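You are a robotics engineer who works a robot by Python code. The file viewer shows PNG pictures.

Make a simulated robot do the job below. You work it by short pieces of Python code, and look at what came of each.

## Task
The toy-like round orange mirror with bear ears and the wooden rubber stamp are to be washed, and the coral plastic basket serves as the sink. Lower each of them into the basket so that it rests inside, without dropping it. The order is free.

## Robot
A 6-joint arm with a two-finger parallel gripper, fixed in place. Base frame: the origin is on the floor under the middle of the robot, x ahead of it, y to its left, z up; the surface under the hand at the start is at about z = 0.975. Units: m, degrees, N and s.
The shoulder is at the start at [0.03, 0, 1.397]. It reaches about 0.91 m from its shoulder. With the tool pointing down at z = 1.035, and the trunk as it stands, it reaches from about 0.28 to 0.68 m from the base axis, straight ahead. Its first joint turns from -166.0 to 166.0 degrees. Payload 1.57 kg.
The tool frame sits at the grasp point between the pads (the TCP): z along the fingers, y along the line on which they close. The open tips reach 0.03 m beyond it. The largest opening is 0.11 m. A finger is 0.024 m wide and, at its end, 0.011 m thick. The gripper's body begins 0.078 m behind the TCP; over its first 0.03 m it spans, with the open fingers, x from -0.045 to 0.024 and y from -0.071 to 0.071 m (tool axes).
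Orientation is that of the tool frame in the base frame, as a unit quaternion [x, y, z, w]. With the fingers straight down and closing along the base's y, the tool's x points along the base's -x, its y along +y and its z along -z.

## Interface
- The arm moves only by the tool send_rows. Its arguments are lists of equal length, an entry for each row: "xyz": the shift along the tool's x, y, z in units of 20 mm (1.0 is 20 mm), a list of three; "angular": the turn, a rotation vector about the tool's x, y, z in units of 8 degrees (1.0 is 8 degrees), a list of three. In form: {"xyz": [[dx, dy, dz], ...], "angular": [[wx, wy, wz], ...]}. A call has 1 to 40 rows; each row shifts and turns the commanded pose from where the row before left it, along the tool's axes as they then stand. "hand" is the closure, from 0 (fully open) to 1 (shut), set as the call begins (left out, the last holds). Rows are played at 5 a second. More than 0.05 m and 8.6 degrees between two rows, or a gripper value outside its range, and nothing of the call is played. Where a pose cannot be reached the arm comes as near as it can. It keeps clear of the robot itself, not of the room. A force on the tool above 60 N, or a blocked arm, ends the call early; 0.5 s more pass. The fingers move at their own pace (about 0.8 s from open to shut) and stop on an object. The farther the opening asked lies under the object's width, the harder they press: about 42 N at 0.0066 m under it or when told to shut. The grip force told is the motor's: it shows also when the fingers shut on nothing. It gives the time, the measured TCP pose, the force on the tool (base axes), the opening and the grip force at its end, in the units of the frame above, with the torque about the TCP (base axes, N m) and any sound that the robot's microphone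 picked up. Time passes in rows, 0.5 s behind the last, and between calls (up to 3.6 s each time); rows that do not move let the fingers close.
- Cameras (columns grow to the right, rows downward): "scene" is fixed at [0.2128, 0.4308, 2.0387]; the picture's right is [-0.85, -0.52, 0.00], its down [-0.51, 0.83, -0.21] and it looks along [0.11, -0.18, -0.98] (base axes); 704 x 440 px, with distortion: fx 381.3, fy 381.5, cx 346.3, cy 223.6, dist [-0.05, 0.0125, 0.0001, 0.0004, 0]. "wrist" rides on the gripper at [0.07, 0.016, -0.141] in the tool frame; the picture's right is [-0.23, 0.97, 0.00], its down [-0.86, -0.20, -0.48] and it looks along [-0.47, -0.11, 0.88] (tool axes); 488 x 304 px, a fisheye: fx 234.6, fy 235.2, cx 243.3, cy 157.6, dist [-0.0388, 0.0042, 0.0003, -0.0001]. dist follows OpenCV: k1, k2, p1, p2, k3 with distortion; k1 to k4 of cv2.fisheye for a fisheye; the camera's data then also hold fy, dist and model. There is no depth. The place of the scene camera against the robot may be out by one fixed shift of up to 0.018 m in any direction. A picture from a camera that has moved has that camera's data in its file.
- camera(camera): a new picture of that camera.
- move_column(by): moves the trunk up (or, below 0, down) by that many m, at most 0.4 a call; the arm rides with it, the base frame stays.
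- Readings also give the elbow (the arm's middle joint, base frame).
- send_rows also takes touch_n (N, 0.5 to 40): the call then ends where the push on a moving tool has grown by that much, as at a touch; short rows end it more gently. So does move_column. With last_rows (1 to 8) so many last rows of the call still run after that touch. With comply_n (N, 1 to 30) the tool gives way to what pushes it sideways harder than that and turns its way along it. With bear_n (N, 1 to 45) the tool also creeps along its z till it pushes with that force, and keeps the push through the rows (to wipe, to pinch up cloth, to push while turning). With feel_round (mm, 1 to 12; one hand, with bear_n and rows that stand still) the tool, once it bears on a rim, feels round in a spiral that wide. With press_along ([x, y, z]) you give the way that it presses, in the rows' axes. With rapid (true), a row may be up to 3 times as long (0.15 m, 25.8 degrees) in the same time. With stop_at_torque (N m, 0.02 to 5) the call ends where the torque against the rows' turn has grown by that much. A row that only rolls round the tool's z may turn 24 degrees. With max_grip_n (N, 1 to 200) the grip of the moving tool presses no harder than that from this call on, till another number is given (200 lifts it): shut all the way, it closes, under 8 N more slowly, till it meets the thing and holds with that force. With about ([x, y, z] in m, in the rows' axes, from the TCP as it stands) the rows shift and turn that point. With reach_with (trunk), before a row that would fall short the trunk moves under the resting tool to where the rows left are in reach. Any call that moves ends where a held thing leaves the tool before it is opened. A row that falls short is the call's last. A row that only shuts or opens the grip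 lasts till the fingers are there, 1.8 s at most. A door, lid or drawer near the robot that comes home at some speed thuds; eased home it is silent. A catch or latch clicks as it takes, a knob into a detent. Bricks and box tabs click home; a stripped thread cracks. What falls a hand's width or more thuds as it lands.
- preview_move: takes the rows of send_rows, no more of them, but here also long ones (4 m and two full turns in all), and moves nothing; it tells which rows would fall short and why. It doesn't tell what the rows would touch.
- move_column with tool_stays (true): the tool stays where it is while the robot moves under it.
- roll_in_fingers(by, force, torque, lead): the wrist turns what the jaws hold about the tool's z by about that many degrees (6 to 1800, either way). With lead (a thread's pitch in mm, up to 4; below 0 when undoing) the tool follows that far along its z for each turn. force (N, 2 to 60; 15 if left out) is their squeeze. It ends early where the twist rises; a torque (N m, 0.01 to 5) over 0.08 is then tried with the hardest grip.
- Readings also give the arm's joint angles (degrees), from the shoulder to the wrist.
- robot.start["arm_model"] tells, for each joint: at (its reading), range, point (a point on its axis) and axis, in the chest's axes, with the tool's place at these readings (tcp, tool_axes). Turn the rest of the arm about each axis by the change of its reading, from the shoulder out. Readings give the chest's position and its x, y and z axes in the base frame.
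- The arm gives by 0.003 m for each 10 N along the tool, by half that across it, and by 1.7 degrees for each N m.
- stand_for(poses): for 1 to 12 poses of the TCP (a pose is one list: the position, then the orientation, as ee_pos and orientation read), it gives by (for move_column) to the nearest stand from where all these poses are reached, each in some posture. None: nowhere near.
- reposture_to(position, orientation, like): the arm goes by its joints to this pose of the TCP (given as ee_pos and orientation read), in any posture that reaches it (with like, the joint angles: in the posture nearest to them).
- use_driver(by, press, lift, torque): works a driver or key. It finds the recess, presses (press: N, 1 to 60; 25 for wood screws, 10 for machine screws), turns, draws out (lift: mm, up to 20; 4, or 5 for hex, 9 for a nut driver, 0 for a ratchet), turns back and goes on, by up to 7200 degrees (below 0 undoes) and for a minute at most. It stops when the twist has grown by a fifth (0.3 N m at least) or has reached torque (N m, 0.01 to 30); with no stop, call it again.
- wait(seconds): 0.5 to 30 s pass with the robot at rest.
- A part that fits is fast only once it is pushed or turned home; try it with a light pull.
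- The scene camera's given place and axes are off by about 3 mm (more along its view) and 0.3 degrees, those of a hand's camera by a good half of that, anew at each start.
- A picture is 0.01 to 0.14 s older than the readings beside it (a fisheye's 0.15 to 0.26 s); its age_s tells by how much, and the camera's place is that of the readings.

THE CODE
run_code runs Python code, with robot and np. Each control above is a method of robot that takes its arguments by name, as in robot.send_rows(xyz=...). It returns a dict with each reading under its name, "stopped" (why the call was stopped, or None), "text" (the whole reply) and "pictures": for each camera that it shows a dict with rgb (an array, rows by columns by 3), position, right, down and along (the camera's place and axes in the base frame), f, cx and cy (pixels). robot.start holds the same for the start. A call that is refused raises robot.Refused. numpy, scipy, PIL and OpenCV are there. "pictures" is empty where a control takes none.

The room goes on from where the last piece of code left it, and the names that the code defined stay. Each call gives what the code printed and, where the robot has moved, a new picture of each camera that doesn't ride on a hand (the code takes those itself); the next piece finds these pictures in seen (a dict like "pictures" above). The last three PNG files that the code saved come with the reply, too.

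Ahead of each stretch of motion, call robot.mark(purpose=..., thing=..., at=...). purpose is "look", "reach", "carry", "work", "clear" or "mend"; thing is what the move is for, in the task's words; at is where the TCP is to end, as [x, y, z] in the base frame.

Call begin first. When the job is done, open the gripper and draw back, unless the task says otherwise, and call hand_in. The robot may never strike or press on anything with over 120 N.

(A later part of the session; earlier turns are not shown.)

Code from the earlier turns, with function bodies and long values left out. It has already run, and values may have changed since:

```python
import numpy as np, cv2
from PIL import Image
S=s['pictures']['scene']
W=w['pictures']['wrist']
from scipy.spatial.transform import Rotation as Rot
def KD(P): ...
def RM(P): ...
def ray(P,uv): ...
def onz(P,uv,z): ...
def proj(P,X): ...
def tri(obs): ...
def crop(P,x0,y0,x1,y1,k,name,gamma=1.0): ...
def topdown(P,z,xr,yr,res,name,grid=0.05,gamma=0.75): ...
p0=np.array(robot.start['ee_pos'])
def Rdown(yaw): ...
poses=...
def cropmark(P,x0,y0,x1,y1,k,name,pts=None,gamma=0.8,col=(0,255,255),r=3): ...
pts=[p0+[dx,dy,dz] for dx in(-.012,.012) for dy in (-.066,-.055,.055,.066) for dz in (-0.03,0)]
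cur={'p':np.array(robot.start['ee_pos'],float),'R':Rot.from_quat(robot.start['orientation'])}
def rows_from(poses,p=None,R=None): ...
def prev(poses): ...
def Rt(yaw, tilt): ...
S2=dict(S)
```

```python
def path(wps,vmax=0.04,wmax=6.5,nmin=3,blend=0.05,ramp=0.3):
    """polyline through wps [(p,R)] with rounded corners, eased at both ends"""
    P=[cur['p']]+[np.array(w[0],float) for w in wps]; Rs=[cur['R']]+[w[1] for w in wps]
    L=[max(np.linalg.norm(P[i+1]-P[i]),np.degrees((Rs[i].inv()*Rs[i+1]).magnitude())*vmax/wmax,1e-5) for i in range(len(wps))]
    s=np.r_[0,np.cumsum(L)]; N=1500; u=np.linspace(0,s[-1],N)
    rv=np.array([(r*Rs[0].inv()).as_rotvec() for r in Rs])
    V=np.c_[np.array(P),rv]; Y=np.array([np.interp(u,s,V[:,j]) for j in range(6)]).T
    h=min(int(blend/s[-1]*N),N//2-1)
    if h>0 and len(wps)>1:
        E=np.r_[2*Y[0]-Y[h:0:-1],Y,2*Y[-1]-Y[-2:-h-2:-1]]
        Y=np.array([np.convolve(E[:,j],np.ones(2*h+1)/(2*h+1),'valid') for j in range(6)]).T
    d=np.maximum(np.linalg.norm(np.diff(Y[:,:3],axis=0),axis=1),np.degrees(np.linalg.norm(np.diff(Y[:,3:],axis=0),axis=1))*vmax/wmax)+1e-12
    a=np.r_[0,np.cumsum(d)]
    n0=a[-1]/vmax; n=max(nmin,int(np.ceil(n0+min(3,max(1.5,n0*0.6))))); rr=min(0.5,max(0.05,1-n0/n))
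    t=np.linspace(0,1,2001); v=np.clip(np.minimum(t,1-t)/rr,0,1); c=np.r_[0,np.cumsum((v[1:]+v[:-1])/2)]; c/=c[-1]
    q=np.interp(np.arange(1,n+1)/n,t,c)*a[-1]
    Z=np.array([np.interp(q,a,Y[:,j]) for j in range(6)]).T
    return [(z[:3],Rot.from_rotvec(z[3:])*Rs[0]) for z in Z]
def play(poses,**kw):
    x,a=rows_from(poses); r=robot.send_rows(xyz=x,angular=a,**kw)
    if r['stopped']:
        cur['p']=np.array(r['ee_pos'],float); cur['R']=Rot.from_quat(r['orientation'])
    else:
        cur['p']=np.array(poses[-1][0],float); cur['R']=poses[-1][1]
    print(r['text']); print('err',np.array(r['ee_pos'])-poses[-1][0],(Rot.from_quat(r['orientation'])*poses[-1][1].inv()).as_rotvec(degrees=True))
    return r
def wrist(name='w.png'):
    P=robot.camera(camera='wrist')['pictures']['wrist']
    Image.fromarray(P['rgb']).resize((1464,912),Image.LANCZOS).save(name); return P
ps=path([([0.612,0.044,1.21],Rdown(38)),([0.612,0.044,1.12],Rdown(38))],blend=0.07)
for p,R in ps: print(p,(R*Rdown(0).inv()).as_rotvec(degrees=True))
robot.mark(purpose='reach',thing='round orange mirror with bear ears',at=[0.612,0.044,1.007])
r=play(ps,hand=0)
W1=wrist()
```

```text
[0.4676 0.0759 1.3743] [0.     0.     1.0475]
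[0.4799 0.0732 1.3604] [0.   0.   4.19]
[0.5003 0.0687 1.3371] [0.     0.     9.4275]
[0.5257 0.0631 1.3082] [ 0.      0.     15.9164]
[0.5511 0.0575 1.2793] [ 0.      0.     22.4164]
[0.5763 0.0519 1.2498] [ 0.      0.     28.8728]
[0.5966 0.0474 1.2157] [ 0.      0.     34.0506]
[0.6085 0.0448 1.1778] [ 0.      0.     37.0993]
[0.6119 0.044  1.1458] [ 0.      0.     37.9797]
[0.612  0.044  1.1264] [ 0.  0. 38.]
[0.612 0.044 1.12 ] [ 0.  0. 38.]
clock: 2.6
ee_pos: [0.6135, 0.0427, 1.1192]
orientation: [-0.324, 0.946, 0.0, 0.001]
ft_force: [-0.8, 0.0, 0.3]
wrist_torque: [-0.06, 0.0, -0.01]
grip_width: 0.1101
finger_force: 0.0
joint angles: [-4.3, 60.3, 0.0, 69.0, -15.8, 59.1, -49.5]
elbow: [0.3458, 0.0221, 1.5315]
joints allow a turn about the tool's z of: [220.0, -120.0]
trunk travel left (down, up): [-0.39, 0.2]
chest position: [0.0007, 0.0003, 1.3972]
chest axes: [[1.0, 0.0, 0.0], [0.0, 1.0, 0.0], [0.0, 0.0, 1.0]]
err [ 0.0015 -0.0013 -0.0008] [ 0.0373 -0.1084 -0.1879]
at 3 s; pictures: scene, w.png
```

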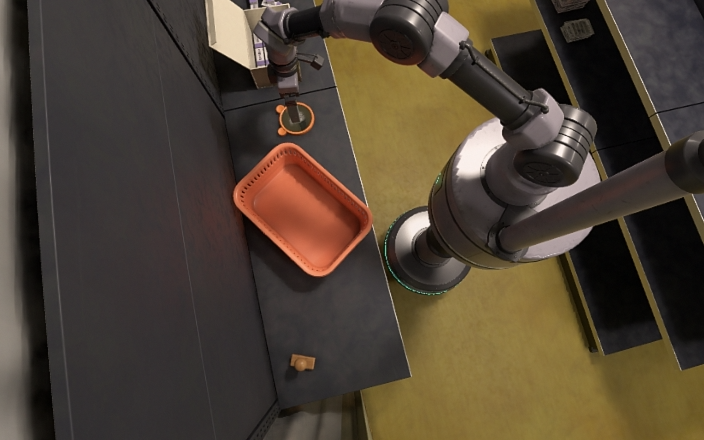

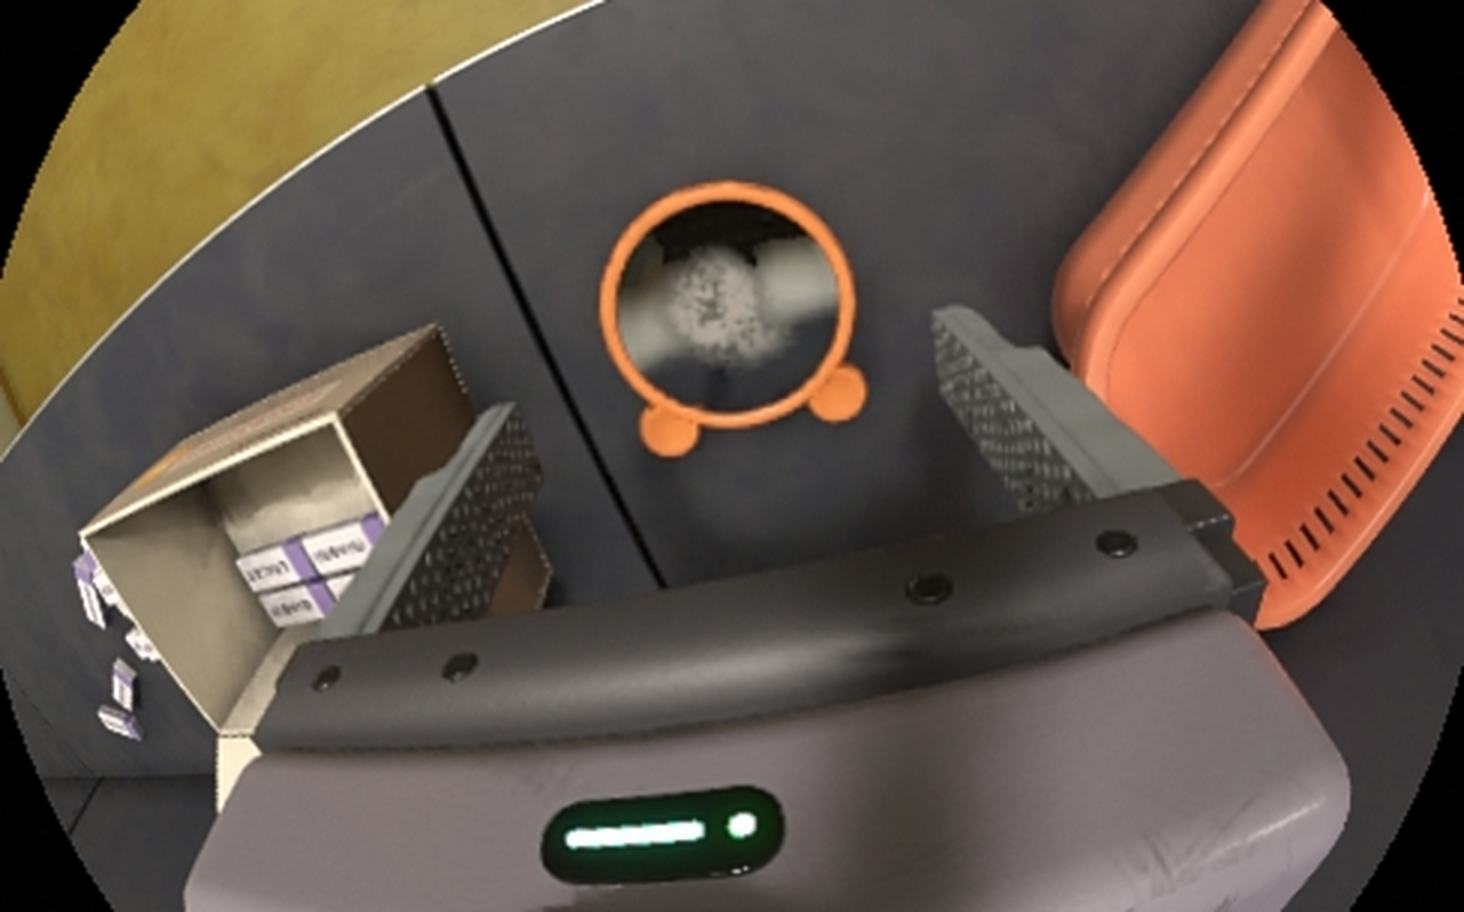

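```python
W1=robot.camera(camera='wrist')['pictures']['wrist']
print({k:v for k,v in W1.items() if k!='rgb'})
from scipy.ndimage import map_coordinates
from scipy.optimize import least_squares
def edges(P,c,z,angs,r0=0.03,r1=0.07):
    im=P['rgb'].astype(float); f=im[...,0]*0.299+im[...,1]*.587+im[...,2]*.114
    f=im[...,0]
    g=im[...,0]-im[...,2]
    out=[];inn=[]
    rs=np.arange(r0,r1,0.0001)
    for a in np.radians(angs):
        X=np.c_[c[0]+rs*np.cos(a),c[1]+rs*np.sin(a),np.full(len(rs),z)]
        uv=proj(P,X); v=map_coordinates(f,[uv[:,1],uv[:,0]],order=1); gg=map_coordinates(g,[uv[:,1],uv[:,0]],order=1)
        i=np.argmax(gg); bg=np.median(v[-60:]); th=(v[i]+bg)/2
        j=i+np.argmax(v[i:]<th); out.append(uv[j])
        k=i-np.argmax(gg[i::-1]<gg[i]/2); inn.append(uv[k])
    return np.array(out),np.array(inn)
def circ(X):
    r=least_squares(lambda q:np.hypot(X[:,0]-q[0],X[:,1]-q[1])-q[2],[*X[:,:2].mean(0),0.05],loss='soft_l1',f_scale=0.0005)
    return r.x,np.std(r.fun)
angs=np.arange(100,336,4)
E0=edges(W,[0.613,0.044],0.985,angs);E1=edges(W1,[0.613,0.044],0.985,angs)
for z in (0.975,0.98,0.985,0.99,0.995,1.0):
    print(z,'outer',circ(onz(W,E0[0],z))[0],circ(onz(W1,E1[0],z))[0],'inner',circ(onz(W,E0[1],z))[0],circ(onz(W1,E1[1],z))[0])
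print('seam end',tri([(W,[545/3-.5,395/3-.5]),(W1,[431/3-.5,86/3-.5])]))
print('box foot',tri([(W,[622/3-.5,489/3-.5]),(W1,[438/3-.5,322/3-.5])]))
print('box top',tri([(W,[609/3-.5,551/3-.5]),(W1,[334/3-.5,415/3-.5])]))
print('ear',tri([(W,[809/3-.5,405/3-.5]),(W1,[836/3-.5,393/3-.5])]),tri([(W,[751/3-.5,467/3-.5]),(W1,[669/3-.5,430/3-.5])]))
crop(W1,190,50,300,160,9,'a.png',0.9)
topdown(W1,0.985,(0.5,0.75),(-0.1,0.2),0.0003,'b.png',0.02)
```

```text
{'position': array([0.5473, 0.0137, 1.2613]), 'right': array([-0.4204,  0.9073,  0.001 ]), 'down': array([0.796 , 0.3682, 0.4804]), 'along': array([ 0.4355,  0.2027, -0.877 ]), 'f': 234.6, 'cx': 243.3, 'cy': 157.6, 'fy': 235.2, 'dist': array([-0.0388,  0.0042,  0.0003, -0.0001]), 'model': 'fisheye', 'age_s': 0.244}
0.975 outer [0.6187 0.0426 0.054 ] [0.6189 0.0453 0.0538] inner [0.6194 0.0434 0.0445] [0.6195 0.0458 0.047 ]
0.98 outer [0.6166 0.043  0.0535] [0.6177 0.0448 0.0529] inner [0.6173 0.0438 0.0441] [0.6182 0.0453 0.0462]
0.985 outer [0.6146 0.0435 0.053 ] [0.6164 0.0442 0.0519] inner [0.6152 0.0443 0.0437] [0.617  0.0447 0.0454]
0.99 outer [0.6125 0.0439 0.0525] [0.6152 0.0437 0.051 ] inner [0.6132 0.0447 0.0433] [0.6157 0.0441 0.0446]
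0.995 outer [0.6104 0.0444 0.052 ] [0.6139 0.0431 0.0501] inner [0.6111 0.0452 0.0429] [0.6145 0.0436 0.0438]
1.0 outer [0.6084 0.0449 0.0515] [0.6127 0.0426 0.0491] inner [0.609  0.0456 0.0425] [0.6132 0.043  0.0429]
seam end (array([ 0.5768, -0.1188,  0.9587]), [np.float64(0.0005869246777501241), np.float64(0.0005869246777501516)])
box foot (array([ 0.6699, -0.0704,  0.9849]), [np.float64(0.001211187322053616), np.float64(0.0012111873220536163)])
box top (array([ 0.6761, -0.072 ,  1.0722]), [np.float64(0.00022830677161128187), np.float64(0.00022830677161115087)])
ear (array([0.6315, 0.1033, 0.9787]), [np.float64(0.0003640454988090571), np.float64(0.00036404549880908384)]) (array([0.6763, 0.0438, 0.9826]), [np.float64(0.00078741277646949), np.float64(0.0007874127764694291)])
at 3 s; pictures: a.png, b.png
```

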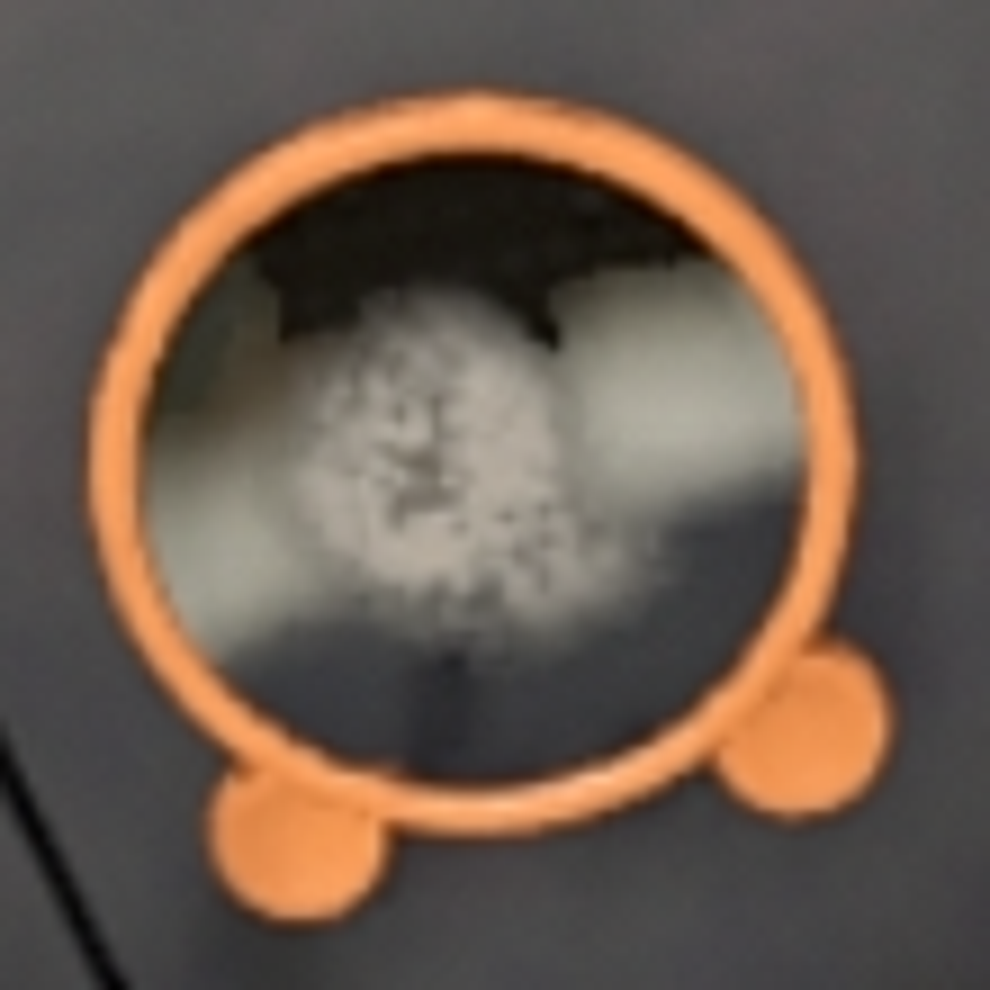

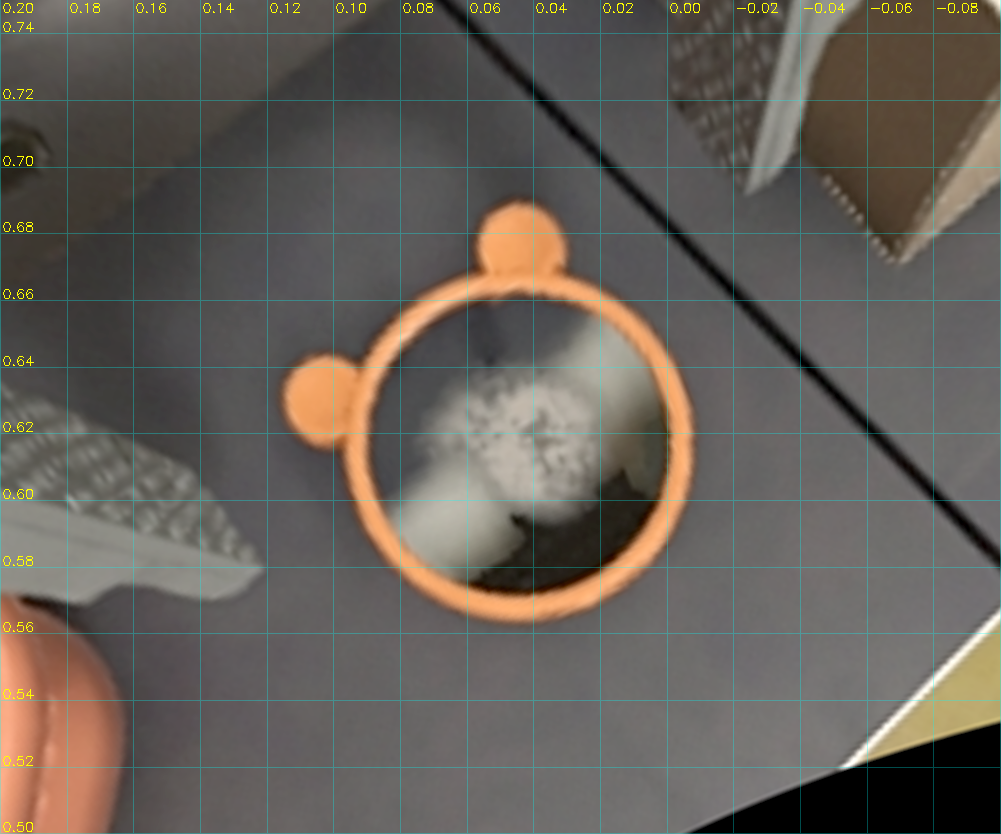

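```python
robot.mark(purpose='reach',thing='round orange mirror with bear ears',at=[0.616,0.0455,1.007])
r=play(path([([0.616,0.0455,1.03],Rdown(38))],vmax=0.03))
W2=robot.camera(camera='wrist')['pictures']['wrist']
W2=wrist()
def tcp_from(P,R): return P['position']-R.apply([0.07,0.016,-0.141])
print(tcp_from(W2,cur['R']))
E2=edges(W2,[0.616,0.044],0.985,angs,r1=0.06)
for z in (0.975,0.98,0.985,0.99,0.995,1.0):
    print(z,'outer',circ(onz(W1,E1[0],z))[0],circ(onz(W2,E2[0],z))[0],'inner',circ(onz(W1,E1[1],z))[0],circ(onz(W2,E2[1],z))[0])
crop(W2,150,50,340,200,7,'a.png',0.8)
```

```text
clock: 4.0
ee_pos: [0.6164, 0.0462, 1.0279]
orientation: [-0.324, 0.946, 0.0, 0.001]
ft_force: [0.4, 0.1, -0.4]
wrist_torque: [-0.01, 0.04, -0.02]
grip_width: 0.1101
finger_force: 0.0
joint angles: [-4.5, 71.8, 0.0, 63.3, -13.7, 52.3, -47.3]
elbow: [0.3667, 0.0266, 1.4697]
joints allow a turn about the tool's z of: [220.0, -120.0]
trunk travel left (down, up): [-0.39, 0.2]
chest position: [0.0007, 0.0003, 1.3972]
chest axes: [[1.0, 0.0, 0.0], [0.0, 1.0, 0.0], [0.0, 0.0, 1.0]]
err [ 0.0004  0.0007 -0.0021] [ 0.0373 -0.1084 -0.1879]
[0.6157 0.0467 1.0278]
0.975 outer [0.6189 0.0453 0.0538] [0.6213 0.0465 0.0552] inner [0.6195 0.0458 0.047 ] [0.6221 0.047  0.0485]
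0.98 outer [0.6177 0.0448 0.0529] [0.6194 0.0457 0.0538] inner [0.6182 0.0453 0.0462] [0.6203 0.0462 0.0473]
0.985 outer [0.6164 0.0442 0.0519] [0.6176 0.0449 0.0523] inner [0.617  0.0447 0.0454] [0.6184 0.0454 0.046 ]
0.99 outer [0.6152 0.0437 0.051 ] [0.6158 0.0441 0.0509] inner [0.6157 0.0441 0.0446] [0.6166 0.0446 0.0448]
0.995 outer [0.6139 0.0431 0.0501] [0.614  0.0434 0.0495] inner [0.6145 0.0436 0.0438] [0.6147 0.0438 0.0435]
1.0 outer [0.6127 0.0426 0.0491] [0.6122 0.0426 0.0481] inner [0.6132 0.043  0.0429] [0.6129 0.043  0.0423]
at 4 s; pictures: scene, w.png, a.png
```

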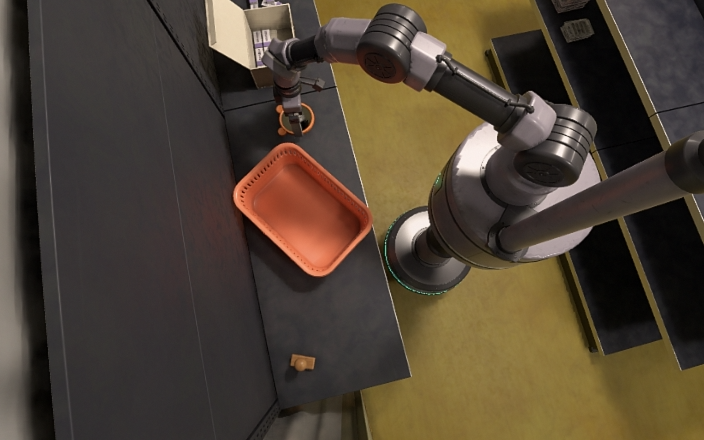

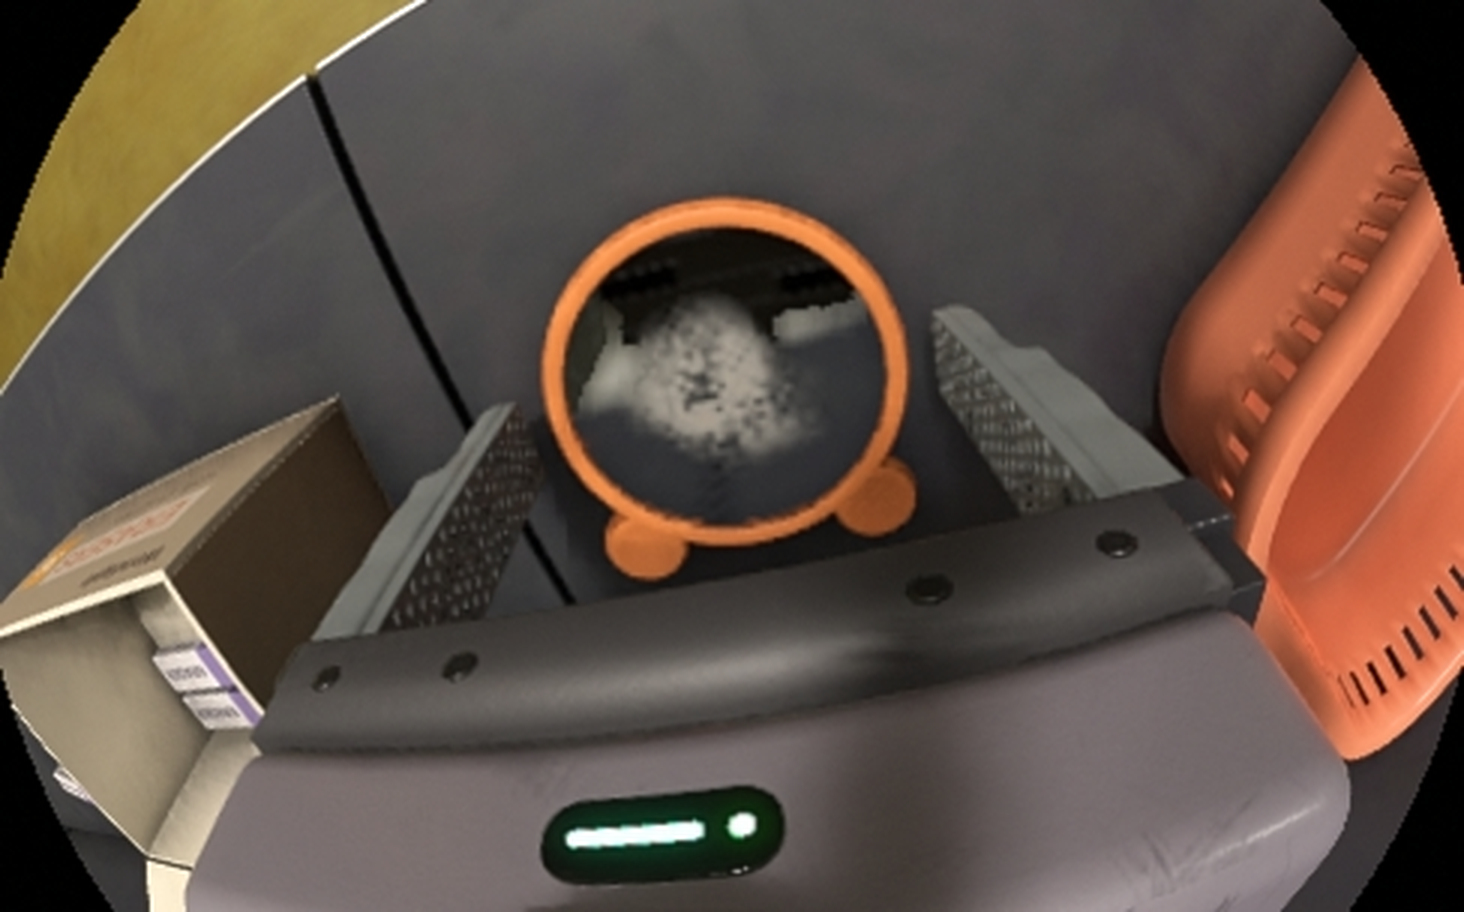

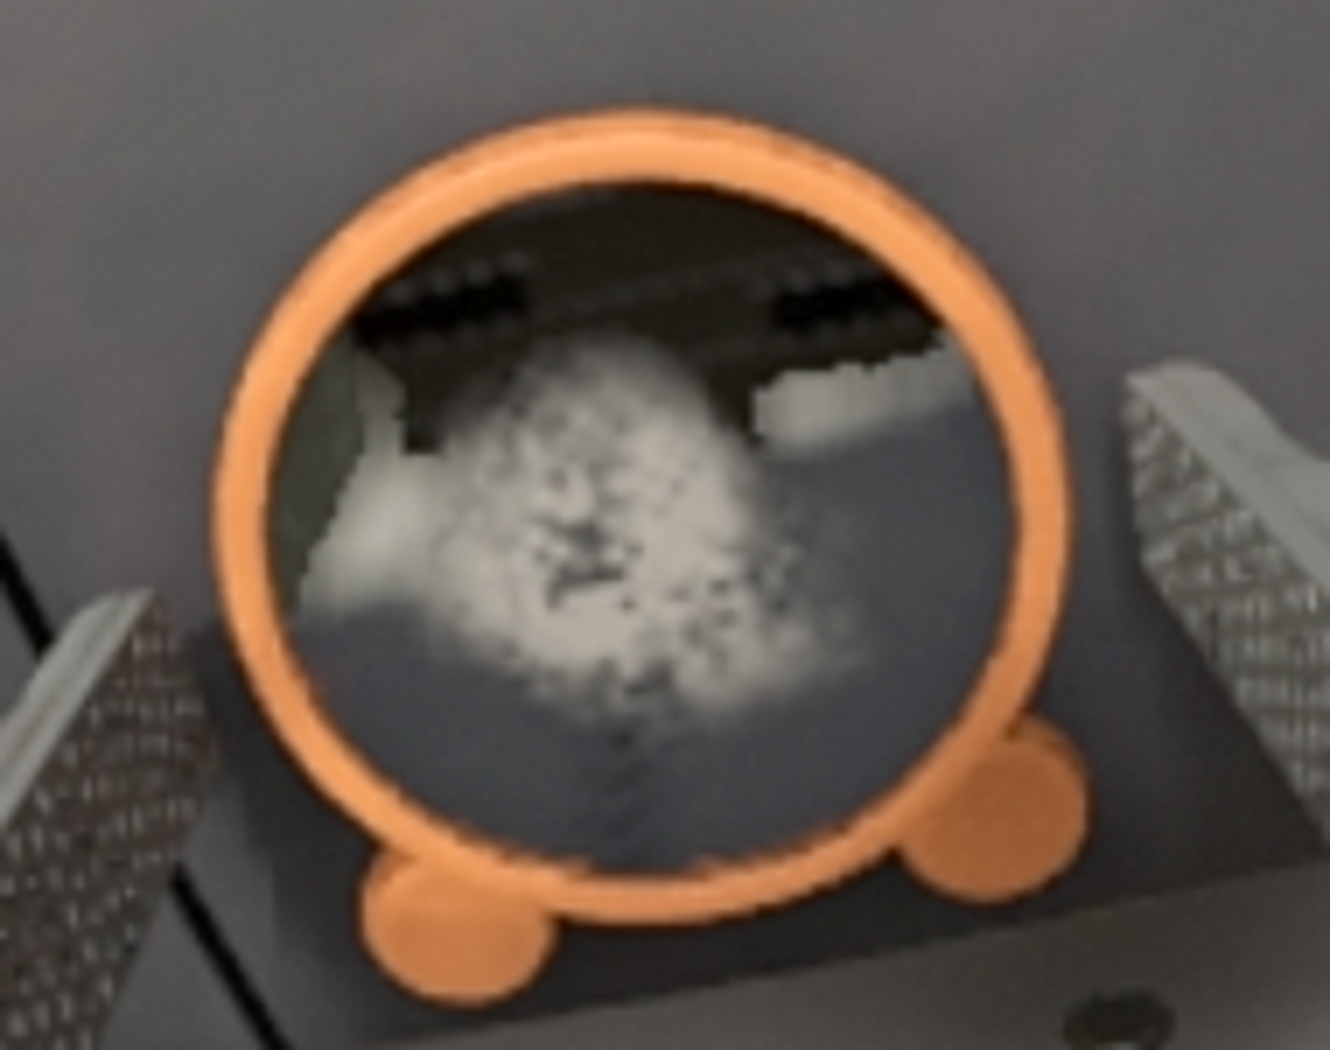

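```python
Rm=Rot.from_quat(r['orientation']); t2=tcp_from(W2,Rm)
tips_uv=np.array([[152,592],[222,760],[1125,378],[1145,565]])/7+[150,50]-.5
for d in (0.024,0.027,0.03):
    print(d,Rm.inv().apply(onz(W2,tips_uv,t2[2]-d)-t2))
for z in (0.98,0.985,0.99):
    X=Rm.inv().apply(onz(W2,E2[0],z)-t2); print(z,X[:,1].min(),X[:,1].max(),X[:,0].max(),circ(X)[0], Rm.inv().apply(onz(W2,np.array([[720,920]])/7+[150,50]-.5,z)-t2))
print('seam',tri([(W2,[312/3-.5,73/3-.5]),(W1,[431/3-.5,85/3-.5])]))
print('box foot',tri([(W2,[338/3-.5,396/3-.5]),(W1,[438/3-.5,322/3-.5])]))
print('ear',tri([(W2,[876/3-.5,496/3-.5]),(W1,[836/3-.5,393/3-.5])]),tri([(W2,[646/3-.5,545/3-.5]),(W1,[669/3-.5,430/3-.5])]))
for z in (0.97,0.975,0.98):
    print(z,onz(W1,[[431/3-.5,85/3-.5]],z),onz(W2,[[312/3-.5,73/3-.5]],z))
```

```text
0.024 [[ 0.0156 -0.055   0.024 ]
 [-0.0067 -0.0543  0.024 ]
 [ 0.0155  0.0546  0.0239]
 [-0.0065  0.0542  0.024 ]]
0.027 [[ 0.0146 -0.0563  0.027 ]
 [-0.0081 -0.0556  0.0271]
 [ 0.0146  0.0553  0.0269]
 [-0.0079  0.0549  0.027 ]]
0.03 [[ 0.0136 -0.0576  0.03  ]
 [-0.0095 -0.0569  0.0301]
 [ 0.0136  0.056   0.0299]
 [-0.0093  0.0556  0.03  ]]
0.98 -0.05653175102966874 0.05087132807480608 0.05191131332836614 [-0.002  -0.0027  0.0538] [[-0.0579 -0.0046  0.0481]]
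0.985 -0.05461088897909489 0.04994782892028261 0.05239035693725474 [-0.0001 -0.0022  0.0523] [[-0.0545 -0.0041  0.043 ]]
0.99 -0.05269002692852103 0.04902432976575915 0.052869400546143336 [ 0.0018 -0.0017  0.0509] [[-0.0511 -0.0035  0.038 ]]
seam (array([ 0.5748, -0.1104,  0.9769]), [np.float64(0.00032407930927898254), np.float64(0.00032407930927899186)])
box foot (array([ 0.6733, -0.0708,  0.9779]), [np.float64(0.0005410944477008678), np.float64(0.000541094447700904)])
ear (array([0.6288, 0.1001, 0.9893]), [np.float64(3.972118673065538e-05), np.float64(3.9721186730722486e-05)]) (array([0.6736, 0.0434, 0.99  ]), [np.float64(0.00023890420528679547), np.float64(0.0002389042052868096)])
0.97 [[ 0.5751 -0.1135  0.97  ]] [[ 0.576  -0.1149  0.97  ]]
0.975 [[ 0.5746 -0.1113  0.975 ]] [[ 0.5753 -0.1116  0.975 ]]
0.98 [[ 0.5742 -0.1091  0.98  ]] [[ 0.5747 -0.1083  0.98  ]]
at 4 s; pictures: none, as the robot has not moved
```

```python
cur['p']=np.array([0.616,0.0465,1.0278])
tgt=cur['p']+cur['R'].apply([-0.0015,-0.0015,0]); 
mid=tgt.copy(); mid[2]=1.022; tgt[2]=1.0075
robot.mark(purpose='reach',thing='round orange mirror with bear ears',at=[float(v) for v in tgt])
r=play(path([(mid,Rdown(38)),(tgt,Rdown(38))],vmax=0.005,blend=0.002),touch_n=4)
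if not r['stopped']:
    r=play([(cur['p'],cur['R'])],hand=1,max_grip_n=28)
W3=wrist()
```

```text
clock: 5.7
ee_pos: [0.619, 0.0442, 1.0093]
orientation: [-0.324, 0.946, 0.0, 0.002]
ft_force: [-0.2, 0.2, 0.1]
wrist_torque: [0.0, 0.01, -0.01]
grip_width: 0.1101
finger_force: 0.1
joint angles: [-4.4, 74.8, 0.0, 60.4, -13.6, 52.0, -47.3]
elbow: [0.3701, 0.0239, 1.4516]
joints allow a turn about the tool's z of: [220.0, -120.0]
trunk travel left (down, up): [-0.39, 0.2]
chest position: [0.0008, 0.0003, 1.3971]
chest axes: [[1.0, 0.0, 0.0], [0.0, 1.0, 0.0], [0.0, 0.0, 1.0]]
err [ 0.0009 -0.002   0.0018] [ 0.0746 -0.2167 -0.1879]
clock: 6.7
ee_pos: [0.6189, 0.0443, 1.0093]
orientation: [-0.324, 0.946, 0.0, 0.002]
ft_force: [0.0, -0.6, 0.5]
mean force: [-0.13, -0.16, 0.06]
wrist_torque: [0.02, 0.02, 0.03]
grip_width: 0.1051
finger_force: 24.5
joint angles: [-4.4, 74.8, 0.0, 60.4, -13.6, 52.0, -47.4]
elbow: [0.3701, 0.0239, 1.4516]
joints allow a turn about the tool's z of: [220.0, -120.0]
trunk travel left (down, up): [-0.39, 0.2]
chest position: [0.0007, 0.0003, 1.3971]
chest axes: [[1.0, 0.0, 0.0], [0.0, 1.0, 0.0], [0.0, 0.0, 1.0]]
err [ 0.0008 -0.0019  0.0018] [ 0.0746 -0.2167 -0.1879]
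at 7 s; pictures: scene, w.png
```

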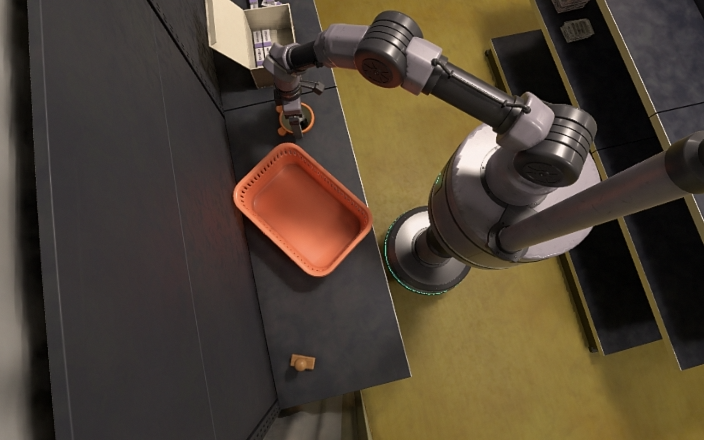

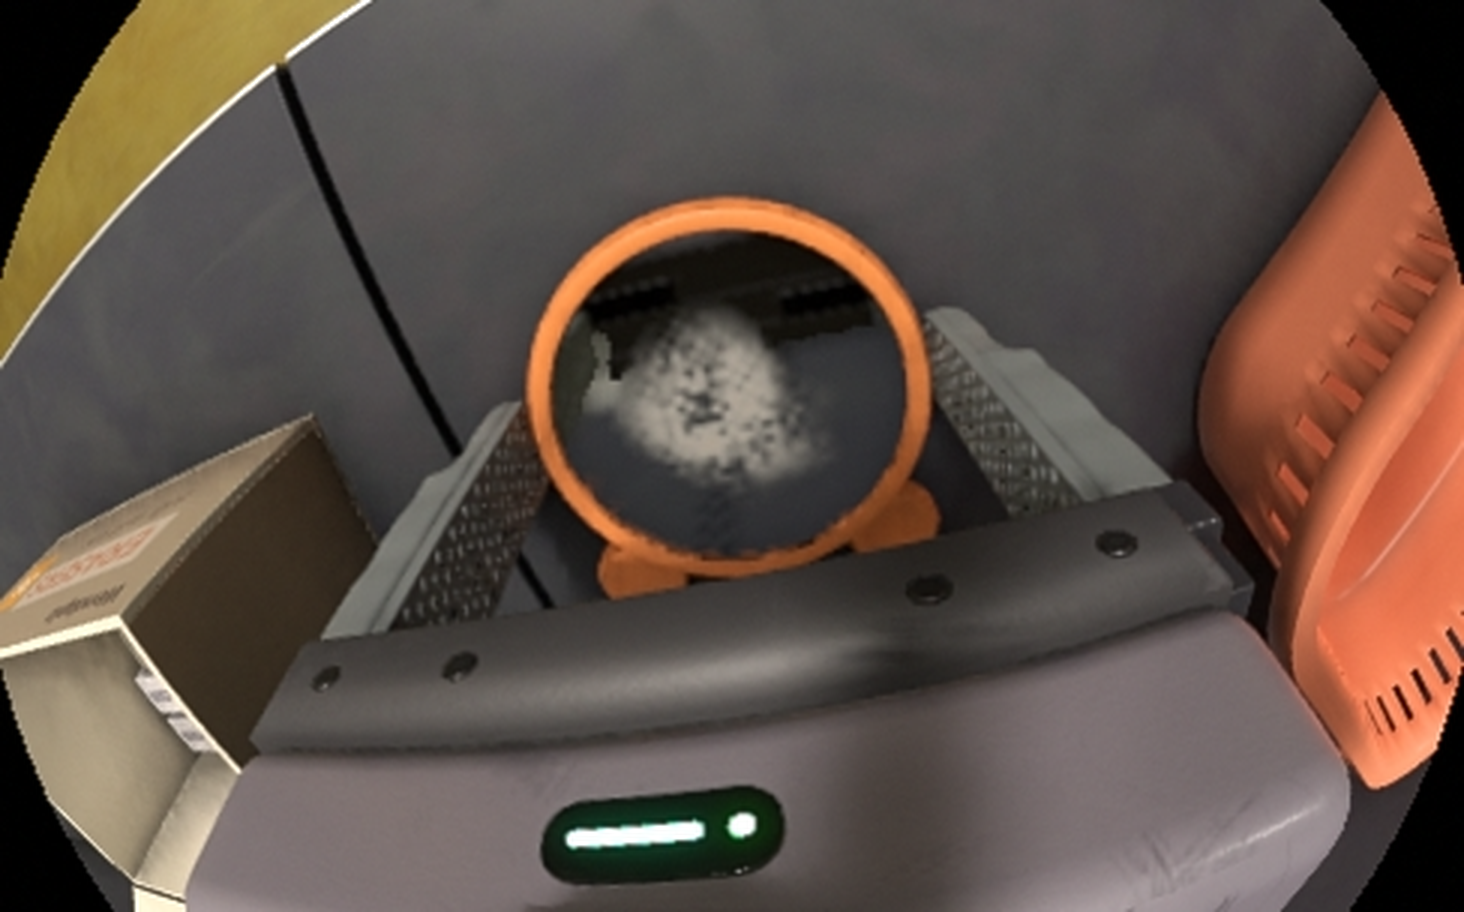

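```python
ims=[robot.camera(camera='wrist')['pictures']['wrist'] for i in range(4)]
W3=dict(ims[-1]); W3['rgb']=np.mean([i['rgb'] for i in ims],0).astype(np.uint8)
Rm=Rot.from_quat(r['orientation']); t3=tcp_from(W3,Rm); print(t3)
E3=edges(W3,[0.618,0.044],0.985,np.r_[np.arange(150,290,3)],r1=0.062)
E3i=edges(W3,[0.618,0.044],0.985,np.r_[np.arange(100,336,3)],r1=0.062)
for z in (0.98,0.983,0.985,0.988,0.99):
    X=Rm.inv().apply(onz(W3,E3i[0],z)-t3); print(z,X[:,1].min(),X[:,1].max(),X[:,0].max(),circ(X)[0],circ(Rm.inv().apply(onz(W3,E3i[1],z)-t3))[0])
crop(W3,150,110,210,180,14,'a.png',0.7)
crop(W3,285,90,345,160,14,'b.png',0.7)
S2['position']=S['position']+np.array([-0.008,0.002,0])
topdown(S2,0.98,(0.2,0.72),(0.0,0.5),0.0006,'c.png',0.05,1.0)
```

```text
[0.6199 0.0452 1.0094]
0.98 -0.055246103814191067 0.05298172050534615 0.054063582111466224 [-0.0004 -0.0009  0.0543] [-0.0013 -0.001   0.0478]
0.983 -0.053989558773376384 0.0523294855757986 0.05434464768269257 [ 0.0008 -0.0006  0.0533] [-0.0001 -0.0007  0.0469]
0.985 -0.05315186207949998 0.05189466228943353 0.05453202473017686 [ 0.0017 -0.0004  0.0527] [ 0.0008 -0.0005  0.0464]
0.988 -0.05189531703868529 0.05124242735988597 0.05481309030140312 [ 0.0029 -0.0001  0.0517] [ 0.002  -0.0002  0.0455]
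0.99 -0.05105762034480888 0.05080760407352095 0.055000467348887416 [0.0037 0.0001 0.0511] [ 0.0029 -0.      0.045 ]
at 7 s; pictures: a.png, b.png, c.png
```

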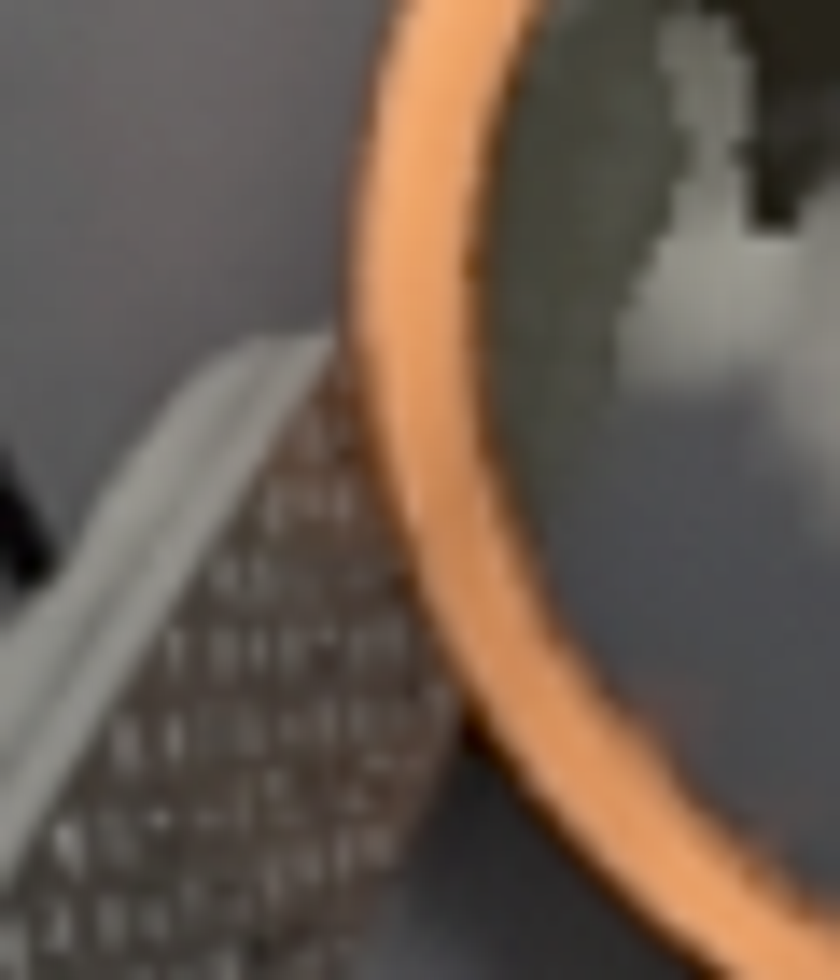

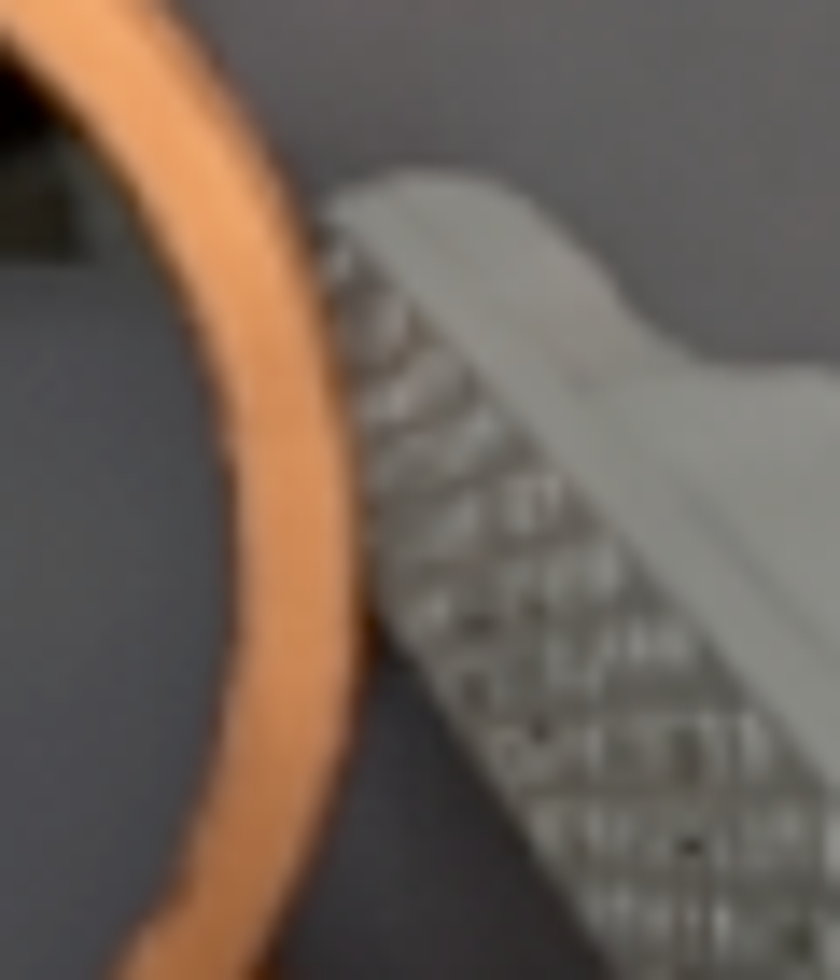

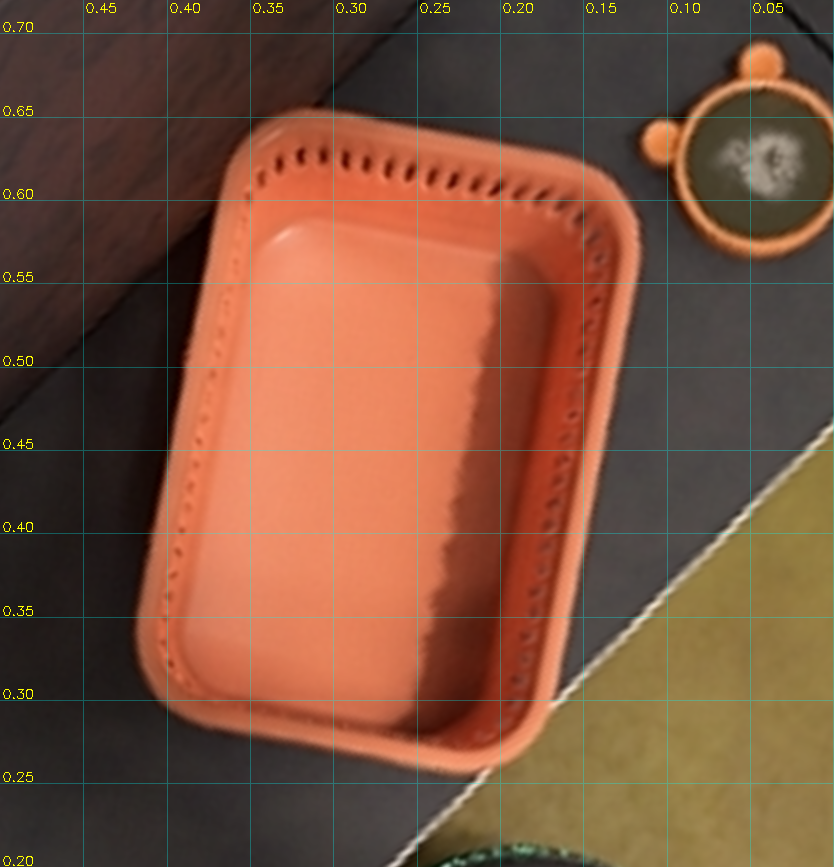

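```python
robot.mark(purpose='mend',thing='round orange mirror with bear ears',at=[0.619,0.0445,1.005])
r=play([(cur['p'],cur['R'])],hand=0)
steps=[1.5,1.5,1,1,1,1,1,-0.8]
r=robot.send_rows(xyz=[[0,0,s/20] for s in steps],angular=[[0,0,0]]*len(steps),touch_n=2,last_rows=1)
print(r['text'])
W4=wrist()
```

```text
clock: 7.3
ee_pos: [0.6189, 0.0443, 1.0093]
orientation: [-0.324, 0.946, 0.0, 0.002]
ft_force: [-0.4, -0.7, 1.0]
mean force: [0.01, 0.03, -0.27]
wrist_torque: [-0.04, 0.02, 0.02]
grip_width: 0.1099
finger_force: 0.1
joint angles: [-4.4, 74.9, 0.0, 60.4, -13.6, 52.0, -47.4]
elbow: [0.3701, 0.0239, 1.4516]
joints allow a turn about the tool's z of: [220.0, -120.0]
trunk travel left (down, up): [-0.39, 0.2]
chest position: [0.0007, 0.0003, 1.3971]
chest axes: [[1.0, 0.0, 0.0], [0.0, 1.0, 0.0], [0.0, 0.0, 1.0]]
err [ 0.0008 -0.0019  0.0018] [ 0.0746 -0.2167 -0.1879]
clock: 9.0
ee_pos: [0.618, 0.0431, 1.0059]
orientation: [-0.324, 0.946, 0.0, 0.002]
ft_force: [-0.2, 0.2, 0.1]
wrist_torque: [0.01, 0.01, 0.04]
grip_width: 0.1099
finger_force: 0.1
joint angles: [-4.2, 75.3, 0.0, 60.2, -13.5, 51.7, -47.4]
elbow: [0.3669, 0.025, 1.4498]
joints allow a turn about the tool's z of: [220.0, -120.0]
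a touch in row 5; it went on from row 8
trunk travel left (down, up): [-0.39, 0.2]
chest position: [0.0007, 0.0003, 1.3971]
chest axes: [[1.0, 0.0, 0.0], [0.0, 1.0, 0.0], [0.0, 0.0, 1.0]]
at 9 s; pictures: scene, w.png
```

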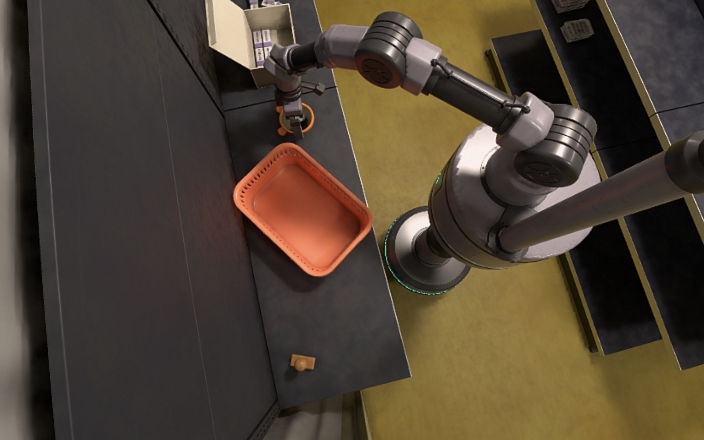

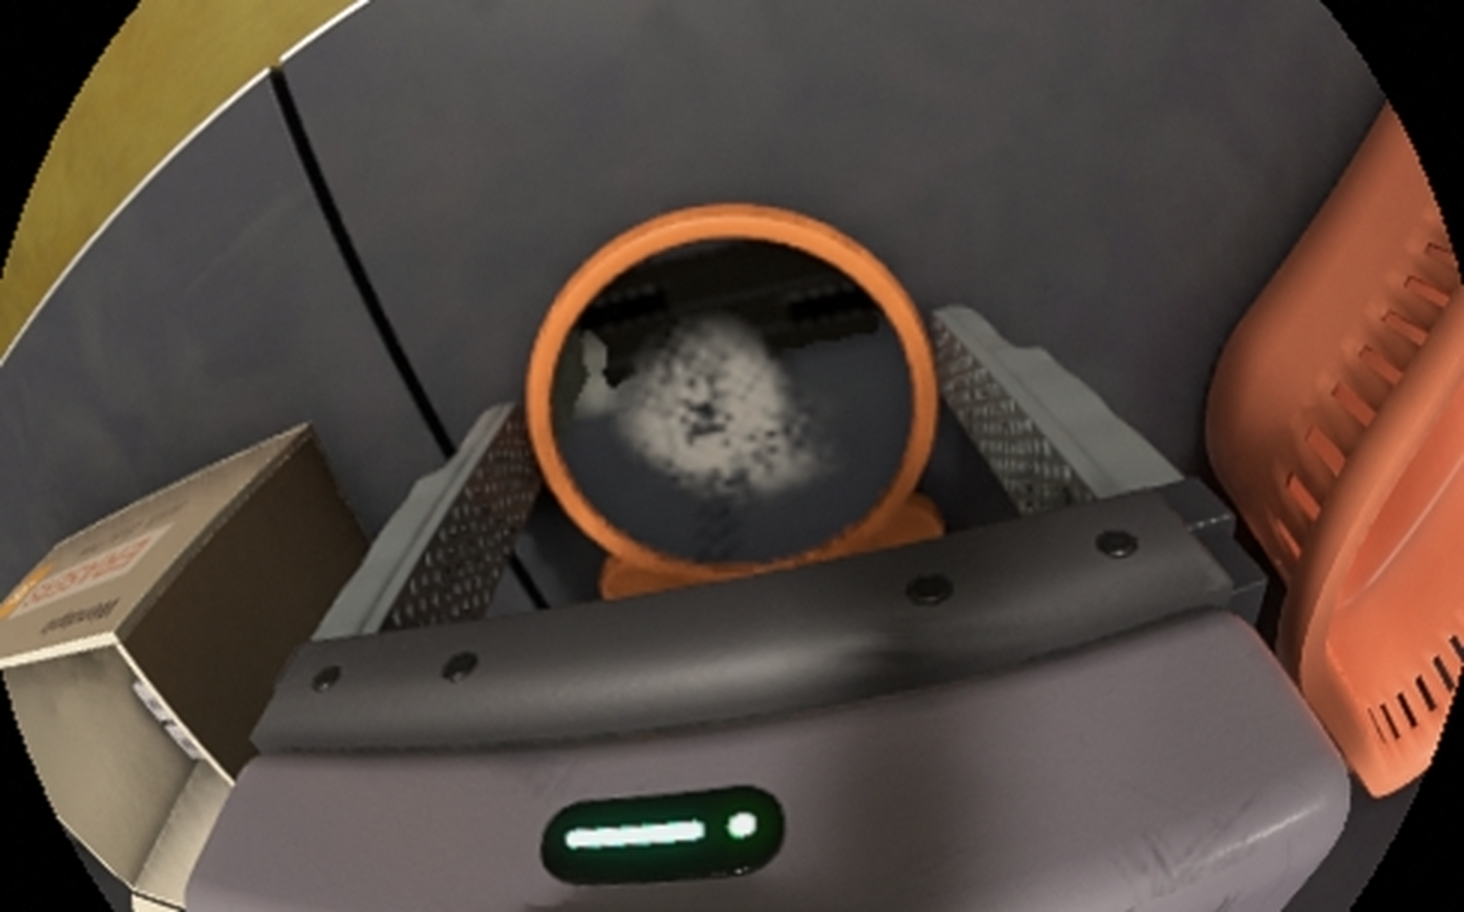

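```python
cur['p']=np.array(r['ee_pos'],float)
r=play([(cur['p'],cur['R'])],hand=1,max_grip_n=30)
assert r['grip_width']>0.1
robot.mark(purpose='carry',thing='round orange mirror with bear ears',at=[0.477,0.270,1.009])
r=play(path([([0.618,0.044,1.10],Rdown(38))],vmax=0.025))
W5=wrist()
```

```text
clock: 10.4
ee_pos: [0.6175, 0.043, 1.0058]
orientation: [-0.324, 0.946, 0.0, 0.002]
ft_force: [-0.1, -0.5, -0.2]
mean force: [-0.08, -0.14, -0.02]
wrist_torque: [0.04, 0.01, -0.02]
grip_width: 0.1052
finger_force: 25.1
joint angles: [-4.2, 75.1, 0.0, 60.4, -13.5, 51.7, -47.4]
elbow: [0.3688, 0.0243, 1.4481]
joints allow a turn about the tool's z of: [220.0, -120.0]
trunk travel left (down, up): [-0.39, 0.2]
chest position: [0.0007, 0.0003, 1.3971]
chest axes: [[1.0, 0.0, 0.0], [0.0, 1.0, 0.0], [0.0, 0.0, 1.0]]
err [-0.0005 -0.0001 -0.0001] [ 0.0746 -0.2167 -0.1879]
clock: 12.1
ee_pos: [0.6191, 0.0461, 1.1006]
orientation: [-0.324, 0.946, 0.0, 0.001]
ft_force: [-0.2, 0.0, -0.6]
wrist_torque: [0.01, -0.01, 0.01]
grip_width: 0.1052
finger_force: 25.3
joint angles: [-4.4, 63.5, 0.0, 66.3, -15.6, 58.5, -49.3]
elbow: [0.3516, 0.0256, 1.516]
joints allow a turn about the tool's z of: [220.0, -120.0]
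trunk travel left (down, up): [-0.39, 0.2]
chest position: [0.0008, 0.0003, 1.3971]
chest axes: [[1.0, 0.0, 0.0], [0.0, 1.0, 0.0], [0.0, 0.0, 1.0]]
err [0.0011 0.0021 0.0006] [ 0.0373 -0.1084 -0.1879]
at 12 s; pictures: scene, w.png
```

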